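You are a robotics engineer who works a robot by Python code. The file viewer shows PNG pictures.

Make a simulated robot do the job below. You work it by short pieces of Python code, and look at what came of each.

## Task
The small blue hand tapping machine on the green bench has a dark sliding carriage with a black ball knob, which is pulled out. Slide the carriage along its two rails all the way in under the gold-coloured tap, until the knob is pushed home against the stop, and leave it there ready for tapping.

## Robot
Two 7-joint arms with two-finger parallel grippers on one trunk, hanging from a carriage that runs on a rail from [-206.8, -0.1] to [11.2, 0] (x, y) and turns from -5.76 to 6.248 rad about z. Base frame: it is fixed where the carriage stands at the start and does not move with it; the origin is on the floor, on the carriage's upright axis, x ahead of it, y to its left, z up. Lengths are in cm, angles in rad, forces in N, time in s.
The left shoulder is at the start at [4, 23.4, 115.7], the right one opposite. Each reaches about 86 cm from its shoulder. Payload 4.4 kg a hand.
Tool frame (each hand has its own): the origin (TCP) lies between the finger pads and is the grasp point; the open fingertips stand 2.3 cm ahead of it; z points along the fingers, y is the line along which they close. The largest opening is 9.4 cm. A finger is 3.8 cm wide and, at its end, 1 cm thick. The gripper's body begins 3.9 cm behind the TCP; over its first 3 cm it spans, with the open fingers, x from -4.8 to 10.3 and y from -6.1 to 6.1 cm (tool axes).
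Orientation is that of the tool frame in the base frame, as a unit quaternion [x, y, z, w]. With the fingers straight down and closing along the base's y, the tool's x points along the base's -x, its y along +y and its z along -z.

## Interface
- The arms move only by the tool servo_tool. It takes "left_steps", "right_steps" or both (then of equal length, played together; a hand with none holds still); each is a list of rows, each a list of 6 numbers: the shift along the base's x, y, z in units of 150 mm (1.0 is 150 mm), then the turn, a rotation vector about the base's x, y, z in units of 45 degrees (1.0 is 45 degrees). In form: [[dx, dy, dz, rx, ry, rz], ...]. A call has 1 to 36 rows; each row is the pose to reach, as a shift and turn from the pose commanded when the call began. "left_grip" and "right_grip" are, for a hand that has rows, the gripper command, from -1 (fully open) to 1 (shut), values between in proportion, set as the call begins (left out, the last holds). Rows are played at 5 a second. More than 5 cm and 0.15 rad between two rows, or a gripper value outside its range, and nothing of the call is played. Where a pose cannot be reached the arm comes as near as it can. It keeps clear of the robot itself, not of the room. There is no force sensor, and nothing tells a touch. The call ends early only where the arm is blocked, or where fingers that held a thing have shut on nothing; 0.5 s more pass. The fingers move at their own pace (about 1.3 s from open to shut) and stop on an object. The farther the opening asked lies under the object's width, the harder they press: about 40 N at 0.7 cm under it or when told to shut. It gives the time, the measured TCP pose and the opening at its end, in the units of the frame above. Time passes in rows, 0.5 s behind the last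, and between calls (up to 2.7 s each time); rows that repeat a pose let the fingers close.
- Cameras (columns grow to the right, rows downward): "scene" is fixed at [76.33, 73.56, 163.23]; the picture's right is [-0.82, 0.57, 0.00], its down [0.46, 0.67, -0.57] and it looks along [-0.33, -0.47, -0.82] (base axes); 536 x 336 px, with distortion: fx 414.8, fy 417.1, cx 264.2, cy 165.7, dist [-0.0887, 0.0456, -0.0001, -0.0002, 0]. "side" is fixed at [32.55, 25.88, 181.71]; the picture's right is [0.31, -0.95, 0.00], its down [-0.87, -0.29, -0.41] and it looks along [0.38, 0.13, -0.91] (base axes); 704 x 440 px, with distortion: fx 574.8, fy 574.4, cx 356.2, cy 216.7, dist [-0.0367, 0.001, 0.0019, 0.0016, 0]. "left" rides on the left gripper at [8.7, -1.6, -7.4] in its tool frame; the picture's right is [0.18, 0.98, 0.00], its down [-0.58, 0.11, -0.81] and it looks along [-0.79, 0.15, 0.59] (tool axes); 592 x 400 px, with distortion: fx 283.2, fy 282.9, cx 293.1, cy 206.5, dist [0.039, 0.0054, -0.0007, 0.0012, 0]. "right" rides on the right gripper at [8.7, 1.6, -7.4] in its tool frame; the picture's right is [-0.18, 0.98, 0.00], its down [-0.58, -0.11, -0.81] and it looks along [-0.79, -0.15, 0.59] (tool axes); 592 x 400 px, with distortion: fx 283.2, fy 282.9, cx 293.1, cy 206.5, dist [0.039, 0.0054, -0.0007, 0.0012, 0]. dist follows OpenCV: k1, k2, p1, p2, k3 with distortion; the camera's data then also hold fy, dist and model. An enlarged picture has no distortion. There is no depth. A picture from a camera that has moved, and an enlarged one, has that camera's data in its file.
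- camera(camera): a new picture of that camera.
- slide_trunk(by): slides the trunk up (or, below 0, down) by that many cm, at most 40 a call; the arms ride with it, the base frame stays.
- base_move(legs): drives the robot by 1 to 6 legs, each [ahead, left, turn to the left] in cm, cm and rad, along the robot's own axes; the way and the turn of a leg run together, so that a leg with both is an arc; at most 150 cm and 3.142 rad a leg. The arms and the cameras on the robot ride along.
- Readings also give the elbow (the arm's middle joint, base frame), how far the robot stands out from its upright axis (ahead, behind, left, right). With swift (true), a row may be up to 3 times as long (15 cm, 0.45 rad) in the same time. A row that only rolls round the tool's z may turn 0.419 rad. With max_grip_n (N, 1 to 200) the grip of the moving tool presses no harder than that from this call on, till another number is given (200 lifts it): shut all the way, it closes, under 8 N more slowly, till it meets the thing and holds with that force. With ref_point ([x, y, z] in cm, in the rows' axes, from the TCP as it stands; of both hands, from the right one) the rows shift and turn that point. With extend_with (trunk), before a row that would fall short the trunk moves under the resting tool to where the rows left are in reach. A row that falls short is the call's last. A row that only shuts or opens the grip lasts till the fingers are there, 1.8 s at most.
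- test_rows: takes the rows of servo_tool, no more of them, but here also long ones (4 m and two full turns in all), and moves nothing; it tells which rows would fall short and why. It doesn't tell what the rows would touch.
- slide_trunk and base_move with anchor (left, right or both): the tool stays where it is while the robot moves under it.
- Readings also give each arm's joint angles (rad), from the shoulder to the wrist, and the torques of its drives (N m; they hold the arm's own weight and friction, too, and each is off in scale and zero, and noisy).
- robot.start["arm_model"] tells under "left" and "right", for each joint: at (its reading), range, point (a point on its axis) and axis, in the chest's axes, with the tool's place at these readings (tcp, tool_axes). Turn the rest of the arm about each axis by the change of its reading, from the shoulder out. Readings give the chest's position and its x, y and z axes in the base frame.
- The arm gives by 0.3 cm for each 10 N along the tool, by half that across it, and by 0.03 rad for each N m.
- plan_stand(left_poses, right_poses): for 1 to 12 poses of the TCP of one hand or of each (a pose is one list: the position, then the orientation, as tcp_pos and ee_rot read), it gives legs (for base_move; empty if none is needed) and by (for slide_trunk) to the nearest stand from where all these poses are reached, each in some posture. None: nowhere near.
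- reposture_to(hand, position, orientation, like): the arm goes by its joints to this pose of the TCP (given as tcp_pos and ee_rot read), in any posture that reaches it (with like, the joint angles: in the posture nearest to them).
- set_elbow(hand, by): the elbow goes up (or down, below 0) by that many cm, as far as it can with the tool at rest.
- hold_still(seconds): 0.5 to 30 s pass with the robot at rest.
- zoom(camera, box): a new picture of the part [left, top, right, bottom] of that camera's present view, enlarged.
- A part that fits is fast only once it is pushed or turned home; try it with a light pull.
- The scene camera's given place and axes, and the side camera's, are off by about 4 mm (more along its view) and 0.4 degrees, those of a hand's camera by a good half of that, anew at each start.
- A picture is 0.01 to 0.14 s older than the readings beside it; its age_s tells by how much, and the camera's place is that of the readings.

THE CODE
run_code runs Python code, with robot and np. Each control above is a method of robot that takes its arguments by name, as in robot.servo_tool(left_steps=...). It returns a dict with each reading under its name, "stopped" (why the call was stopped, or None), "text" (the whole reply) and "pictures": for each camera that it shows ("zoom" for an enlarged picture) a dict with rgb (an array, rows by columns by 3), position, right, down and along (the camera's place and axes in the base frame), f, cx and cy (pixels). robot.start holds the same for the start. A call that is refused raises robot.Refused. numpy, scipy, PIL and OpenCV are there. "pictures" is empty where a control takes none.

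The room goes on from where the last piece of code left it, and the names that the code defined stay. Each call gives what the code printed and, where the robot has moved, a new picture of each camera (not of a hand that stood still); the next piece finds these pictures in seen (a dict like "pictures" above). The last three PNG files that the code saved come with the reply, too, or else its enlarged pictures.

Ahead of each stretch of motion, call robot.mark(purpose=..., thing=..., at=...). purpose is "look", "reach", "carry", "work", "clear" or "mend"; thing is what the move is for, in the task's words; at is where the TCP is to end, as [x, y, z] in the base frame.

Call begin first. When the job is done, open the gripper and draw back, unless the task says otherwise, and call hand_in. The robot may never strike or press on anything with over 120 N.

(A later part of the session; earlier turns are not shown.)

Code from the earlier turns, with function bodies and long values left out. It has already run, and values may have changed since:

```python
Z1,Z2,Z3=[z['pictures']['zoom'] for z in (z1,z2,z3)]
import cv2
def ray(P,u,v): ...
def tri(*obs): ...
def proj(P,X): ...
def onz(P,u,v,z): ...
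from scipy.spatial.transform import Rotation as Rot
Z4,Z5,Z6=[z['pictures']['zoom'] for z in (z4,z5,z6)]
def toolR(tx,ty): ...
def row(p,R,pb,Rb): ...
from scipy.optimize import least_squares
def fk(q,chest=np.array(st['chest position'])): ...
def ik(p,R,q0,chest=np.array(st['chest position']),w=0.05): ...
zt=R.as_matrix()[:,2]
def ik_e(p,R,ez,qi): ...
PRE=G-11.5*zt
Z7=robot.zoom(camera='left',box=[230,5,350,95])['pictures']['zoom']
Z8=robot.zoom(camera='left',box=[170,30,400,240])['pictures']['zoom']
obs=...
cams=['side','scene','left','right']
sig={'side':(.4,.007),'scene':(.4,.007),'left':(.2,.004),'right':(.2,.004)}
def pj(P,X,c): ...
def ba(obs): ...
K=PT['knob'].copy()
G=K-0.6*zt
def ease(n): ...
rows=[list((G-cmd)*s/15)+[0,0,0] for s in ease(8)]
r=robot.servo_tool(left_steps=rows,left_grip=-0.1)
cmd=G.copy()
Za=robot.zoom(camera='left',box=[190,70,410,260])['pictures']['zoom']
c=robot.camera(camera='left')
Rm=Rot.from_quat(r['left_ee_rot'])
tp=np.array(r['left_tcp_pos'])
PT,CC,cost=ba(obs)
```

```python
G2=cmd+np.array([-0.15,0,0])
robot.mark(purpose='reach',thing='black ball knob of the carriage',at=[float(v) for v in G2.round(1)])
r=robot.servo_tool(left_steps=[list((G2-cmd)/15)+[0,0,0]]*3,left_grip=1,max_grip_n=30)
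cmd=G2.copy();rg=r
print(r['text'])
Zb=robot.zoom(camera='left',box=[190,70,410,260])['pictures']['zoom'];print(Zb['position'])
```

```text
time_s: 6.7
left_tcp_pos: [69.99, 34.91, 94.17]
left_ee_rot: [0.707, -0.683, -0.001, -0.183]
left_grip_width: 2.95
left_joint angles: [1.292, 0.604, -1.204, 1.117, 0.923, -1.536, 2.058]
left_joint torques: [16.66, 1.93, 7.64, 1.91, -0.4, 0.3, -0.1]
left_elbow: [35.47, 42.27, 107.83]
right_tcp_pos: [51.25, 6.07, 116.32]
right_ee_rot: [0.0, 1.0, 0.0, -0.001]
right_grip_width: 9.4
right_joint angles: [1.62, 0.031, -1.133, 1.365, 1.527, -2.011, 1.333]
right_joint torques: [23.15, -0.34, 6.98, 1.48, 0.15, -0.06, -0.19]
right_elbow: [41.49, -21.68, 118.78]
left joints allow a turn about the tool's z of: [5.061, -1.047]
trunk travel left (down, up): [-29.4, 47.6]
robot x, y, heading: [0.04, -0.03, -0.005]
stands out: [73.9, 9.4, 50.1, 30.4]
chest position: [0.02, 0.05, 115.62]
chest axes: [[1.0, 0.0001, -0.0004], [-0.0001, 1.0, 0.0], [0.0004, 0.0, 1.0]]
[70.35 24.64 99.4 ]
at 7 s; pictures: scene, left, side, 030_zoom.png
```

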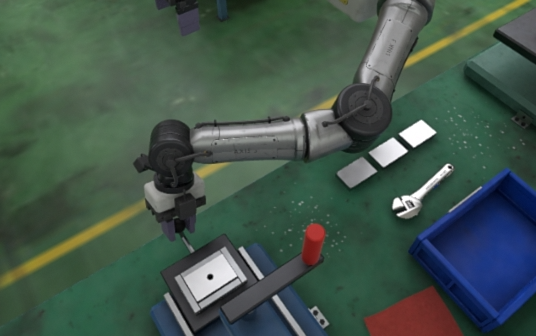

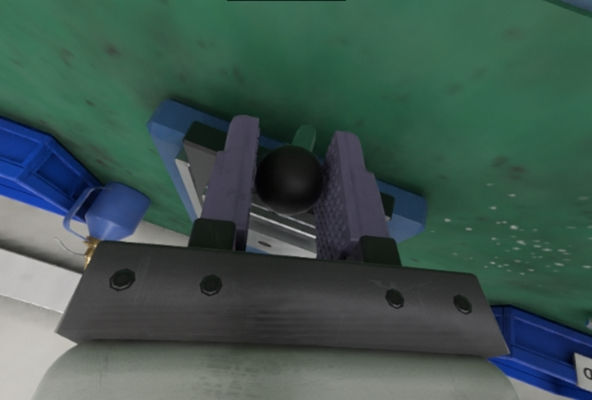

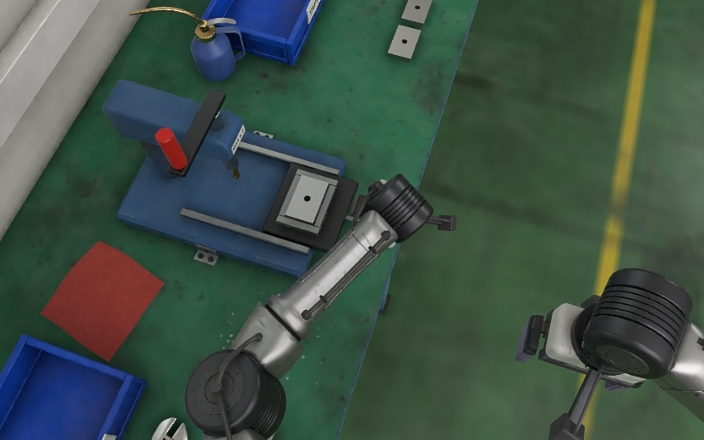

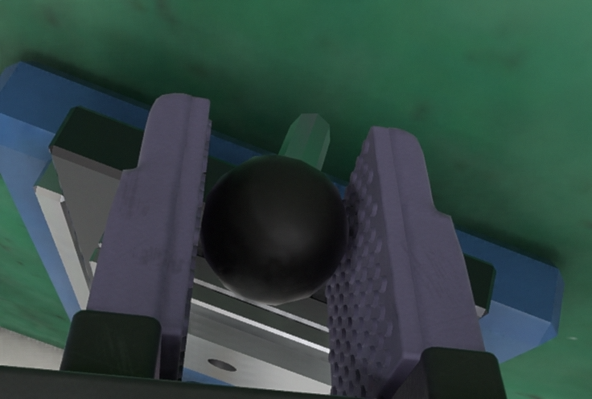

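```python
D=np.array([-0.04,13.25,0.0])
t=np.arange(1,18)/17
s=6*t**2-8*t**3+3*t**4   # quick early, slow at the stop
s=0.93*s+0.07*t
robot.mark(purpose='work',thing='carriage, by its black ball knob',at=[float(v) for v in (cmd+D).round(1)])
r=robot.servo_tool(left_steps=[list(D*k/15)+[0,0,0] for k in s])
cmd=cmd+D;print(cmd);print(r['stopped']);print(r['text'])
Zc=robot.zoom(camera='left',box=[190,70,410,260])['pictures']['zoom'];print(Zc['position'],Zc['position']-Zb['position'])
Zd=robot.zoom(camera='side',box=[165,125,325,245])['pictures']['zoom']
Ze=robot.zoom(camera='scene',box=[140,200,340,336])['pictures']['zoom']
```

```text
[69.91334859 48.09327422 94.32950526]
None
time_s: 10.2
left_tcp_pos: [70.0, 47.93, 94.33]
left_ee_rot: [0.707, -0.684, -0.001, -0.182]
left_grip_width: 2.93
left_joint angles: [1.295, 0.719, -1.169, 0.927, 0.97, -1.41, 1.78]
left_joint torques: [16.18, 5.62, 6.53, 1.16, -0.76, -0.41, -0.04]
left_elbow: [33.44, 45.93, 108.73]
right_tcp_pos: [51.39, 6.13, 116.28]
right_ee_rot: [0.0, 1.0, -0.001, -0.001]
right_grip_width: 9.4
right_joint angles: [1.616, 0.033, -1.134, 1.367, 1.525, -2.009, 1.333]
right_joint torques: [22.29, 0.72, 7.44, 1.16, 0.27, -0.06, -0.2]
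right_elbow: [41.24, -21.61, 118.88]
left joints allow a turn about the tool's z of: [4.887, -1.222]
trunk travel left (down, up): [-29.4, 47.6]
robot x, y, heading: [0.04, -0.03, -0.005]
stands out: [73.8, 9.4, 53.5, 30.4]
chest position: [-0.01, -0.05, 115.88]
chest axes: [[1.0, -0.0003, 0.0005], [0.0003, 1.0, -0.0006], [-0.0005, 0.0006, 1.0]]
[70.37 37.56 99.54] [ 0.02 12.92  0.14]
at 10 s; pictures: scene, left, side, 033_zoom.png, 034_zoom.png, 035_zoom.png
```

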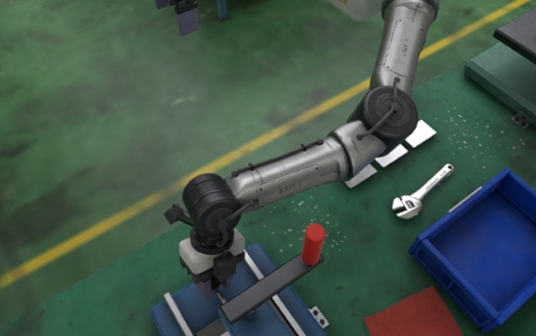

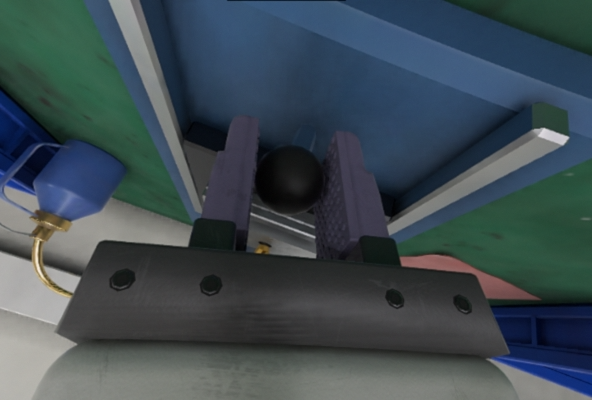

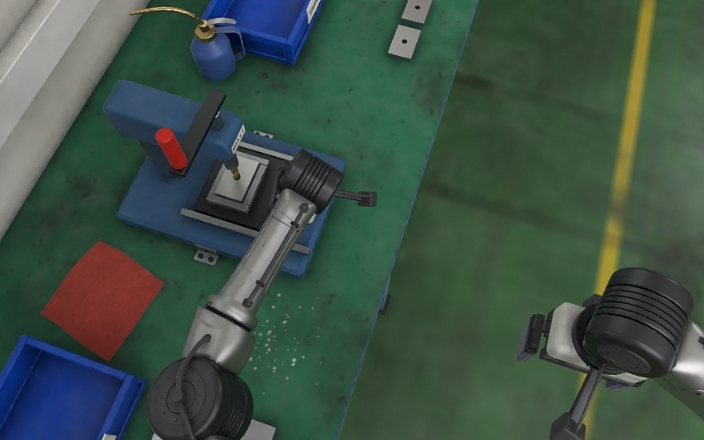

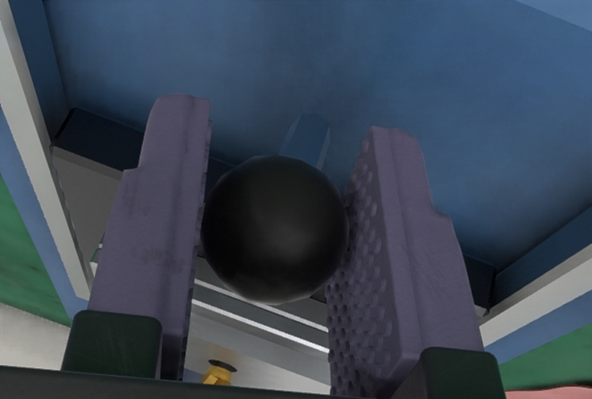

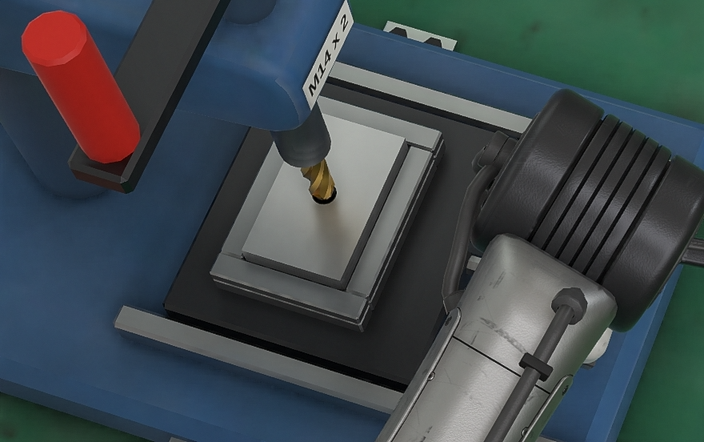

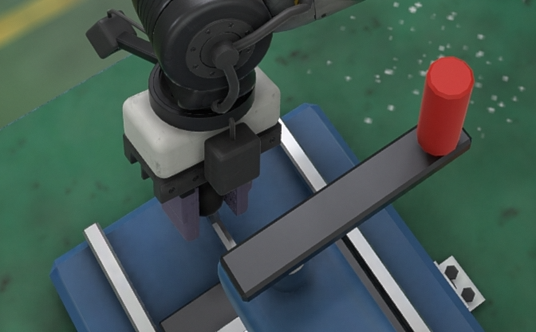

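```python
r1=r
D2=np.array([0,0.4,0])
robot.mark(purpose='work',thing='knob, home against the stop',at=[float(v) for v in (cmd+D2).round(1)])
r=robot.servo_tool(left_steps=[list(D2*k/15)+[0,0,0] for k in (0.5,1)])
cmd=cmd+D2;print(cmd);print(r['stopped']);print(r['text'])
Zf=robot.zoom(camera='left',box=[190,70,410,260])['pictures']['zoom'];print(Zf['position'],Zf['position']-Zb['position'])
Zg=robot.zoom(camera='side',box=[165,125,325,245])['pictures']['zoom']
def shift(A,B,box):
    l,t,rr,b=box
    a=cv2.cvtColor(A['rgb'],cv2.COLOR_RGB2GRAY).astype(np.float32);bb=cv2.cvtColor(B['rgb'],cv2.COLOR_RGB2GRAY).astype(np.float32)
    W=np.array([[1,0,l],[0,1,t]],np.float32)
    cc,W=cv2.findTransformECC(a[t:b,l:rr],bb,W,cv2.MOTION_TRANSLATION)
    return cc,W[:,2]-[l,t]
print('carriage shift px',shift(Zd,Zg,(200,205,380,320)),'px per cm',Zd['f']/99)
print('machine shift px',shift(Zd,Zg,(100,290,150,345)))
```

```text
[69.91334859 48.49327422 94.32950526]
None
time_s: 10.9
left_tcp_pos: [70.0, 47.93, 94.33]
left_ee_rot: [0.706, -0.685, 0.002, -0.182]
left_grip_width: 2.93
left_joint angles: [1.297, 0.719, -1.166, 0.922, 0.974, -1.408, 1.775]
left_joint torques: [16.2, 7.83, 7.17, 0.07, -2.15, -0.37, -0.05]
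left_elbow: [33.44, 45.93, 108.73]
right_tcp_pos: [51.42, 6.01, 116.29]
right_ee_rot: [0.0, 1.0, -0.001, -0.001]
right_grip_width: 9.4
right_joint angles: [1.616, 0.033, -1.134, 1.367, 1.525, -2.009, 1.333]
right_joint torques: [22.28, 1.33, 6.69, 0.92, 0.24, -0.01, -0.15]
right_elbow: [41.24, -21.61, 118.88]
left joints allow a turn about the tool's z of: [4.712, -1.222]
trunk travel left (down, up): [-29.4, 47.6]
robot x, y, heading: [0.04, -0.03, -0.005]
stands out: [73.8, 9.4, 53.4, 30.5]
chest position: [0.12, -0.03, 115.91]
chest axes: [[1.0, -0.0004, 0.0004], [0.0004, 1.0, -0.0014], [-0.0004, 0.0014, 1.0]]
[70.33 37.59 99.45] [-0.02 12.95  0.05]
carriage shift px (0.9997437572859743, array([-0.02493286, -0.01669312])) px per cm 21.206060606060607
machine shift px (0.9998003779427305, array([-0.01940918,  0.00494385]))
at 11 s; pictures: scene, side, 038_zoom.png, 039_zoom.png
```

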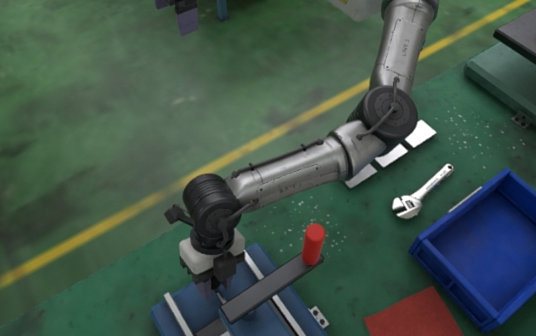

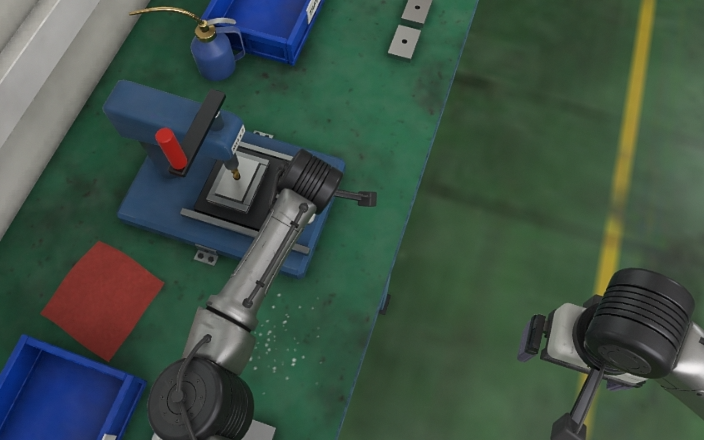

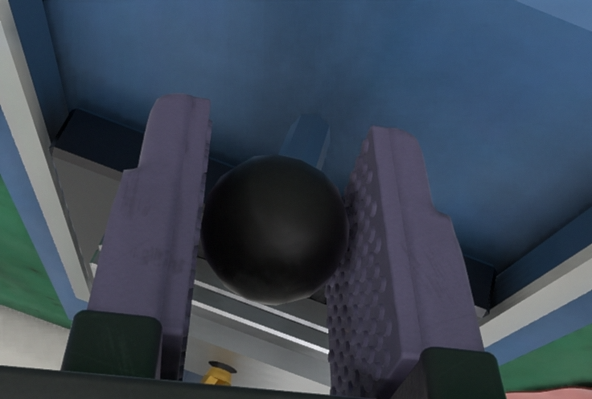

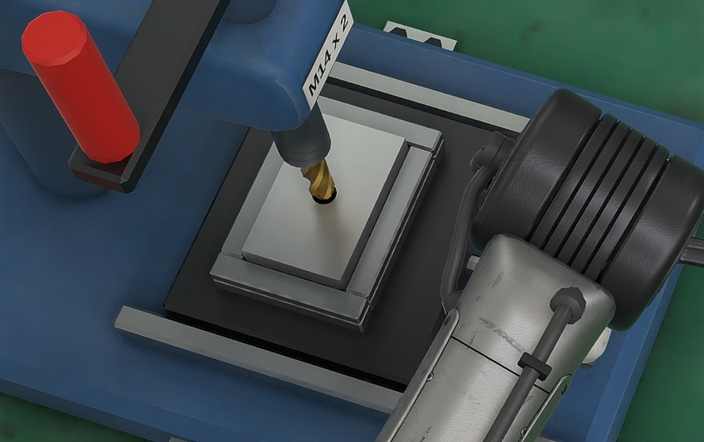

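```python
A=np.array([0,-0.45,0]);B=A-10*zt;C=np.array([-5,-12,13.])
pts=[A*0.5,A,A,A]+[(1-k)**2*A+2*k*(1-k)*B+k*k*C for k in ease(10)]
rows=[list(p/15)+[0,0,0] for p in pts]
tr=robot.test_rows(left_steps=rows)['text'];print(tr)
if 'every row' in tr:
    robot.mark(purpose='clear',thing='black ball knob of the carriage',at=[float(v) for v in (cmd+C).round(1)])
    r=robot.servo_tool(left_steps=rows,left_grip=-1)
    cmd=cmd+C;print(r['stopped']);print(r['text'])
    Zh=robot.zoom(camera='side',box=[165,125,325,245])['pictures']['zoom']
    print('carriage shift px',shift(Zg,Zh,(200,205,380,320)))
    Zi=robot.zoom(camera='left',box=[180,60,400,230])['pictures']['zoom']
```

```text
every row is in reach
None
time_s: 14.1
left_tcp_pos: [64.81, 36.72, 107.48]
left_ee_rot: [0.707, -0.683, 0.0, -0.184]
left_grip_width: 9.36
left_joint angles: [1.426, 0.752, -1.126, 1.386, 1.025, -1.798, 2.086]
left_joint torques: [14.71, 1.27, 8.63, 1.01, -0.48, 0.19, -0.05]
left_elbow: [33.31, 47.29, 113.02]
right_tcp_pos: [51.39, 6.16, 116.28]
right_ee_rot: [0.0, 1.0, 0.0, -0.001]
right_grip_width: 9.4
right_joint angles: [1.618, 0.033, -1.134, 1.367, 1.527, -2.011, 1.333]
right_joint torques: [23.11, 0.82, 6.57, 1.09, 0.21, 0.0, -0.26]
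right_elbow: [41.48, -21.8, 118.54]
left joints allow a turn about the tool's z of: [5.061, -1.047]
trunk travel left (down, up): [-29.4, 47.6]
robot x, y, heading: [0.04, -0.03, -0.005]
stands out: [71.1, 9.4, 55.0, 30.4]
chest position: [0.02, -0.01, 115.8]
chest axes: [[1.0, 0.0, 0.0], [0.0, 1.0, -0.0001], [0.0, 0.0001, 1.0]]
carriage shift px (0.997997020634227, array([ 0.14653015, -0.03762817]))
at 14 s; pictures: scene, left, side, 043_zoom.png, 044_zoom.png
```

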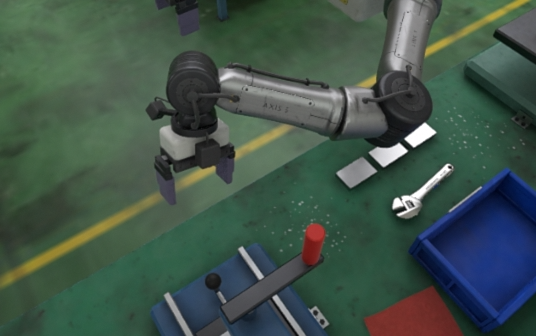

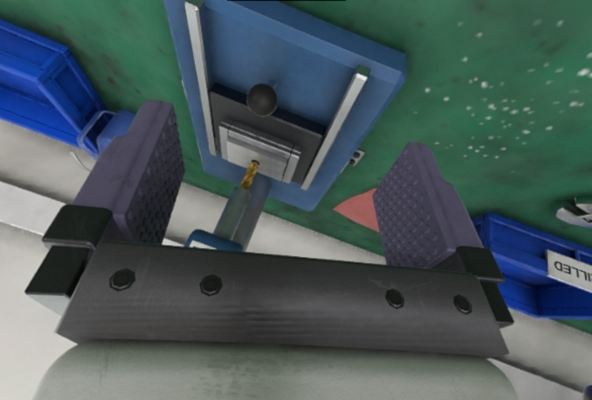

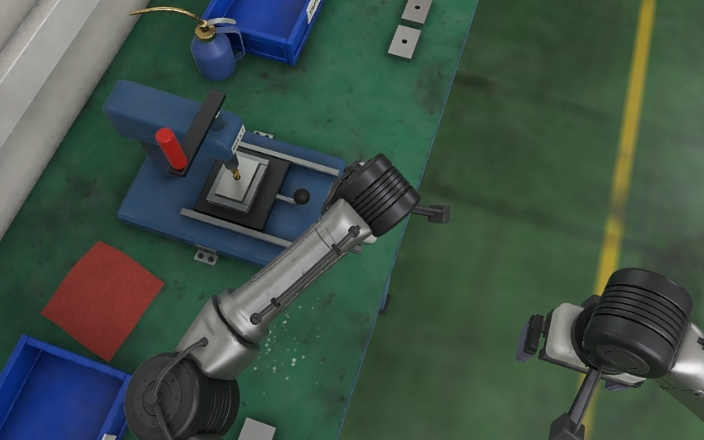

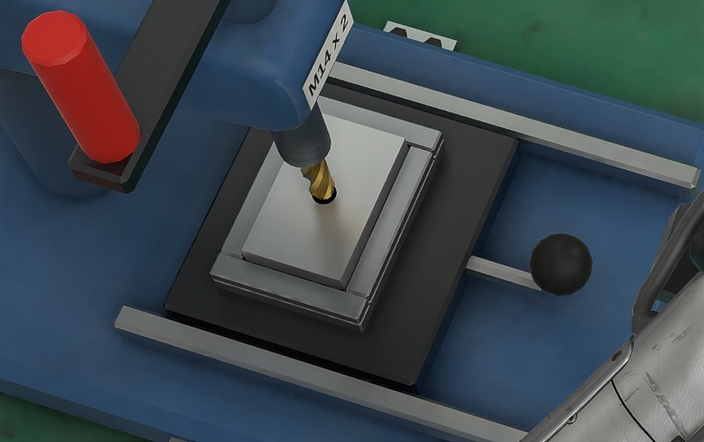

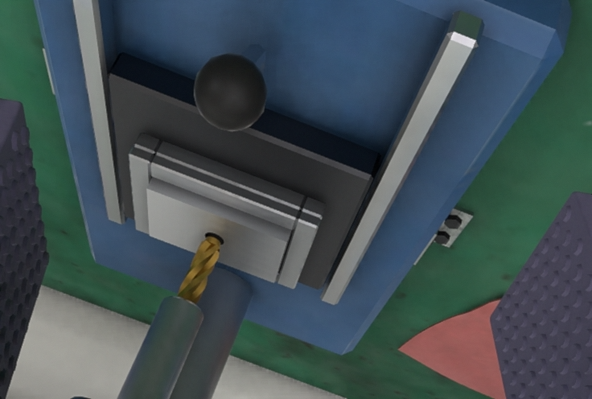

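Request:
hand_in()

```text
Handed in.
```

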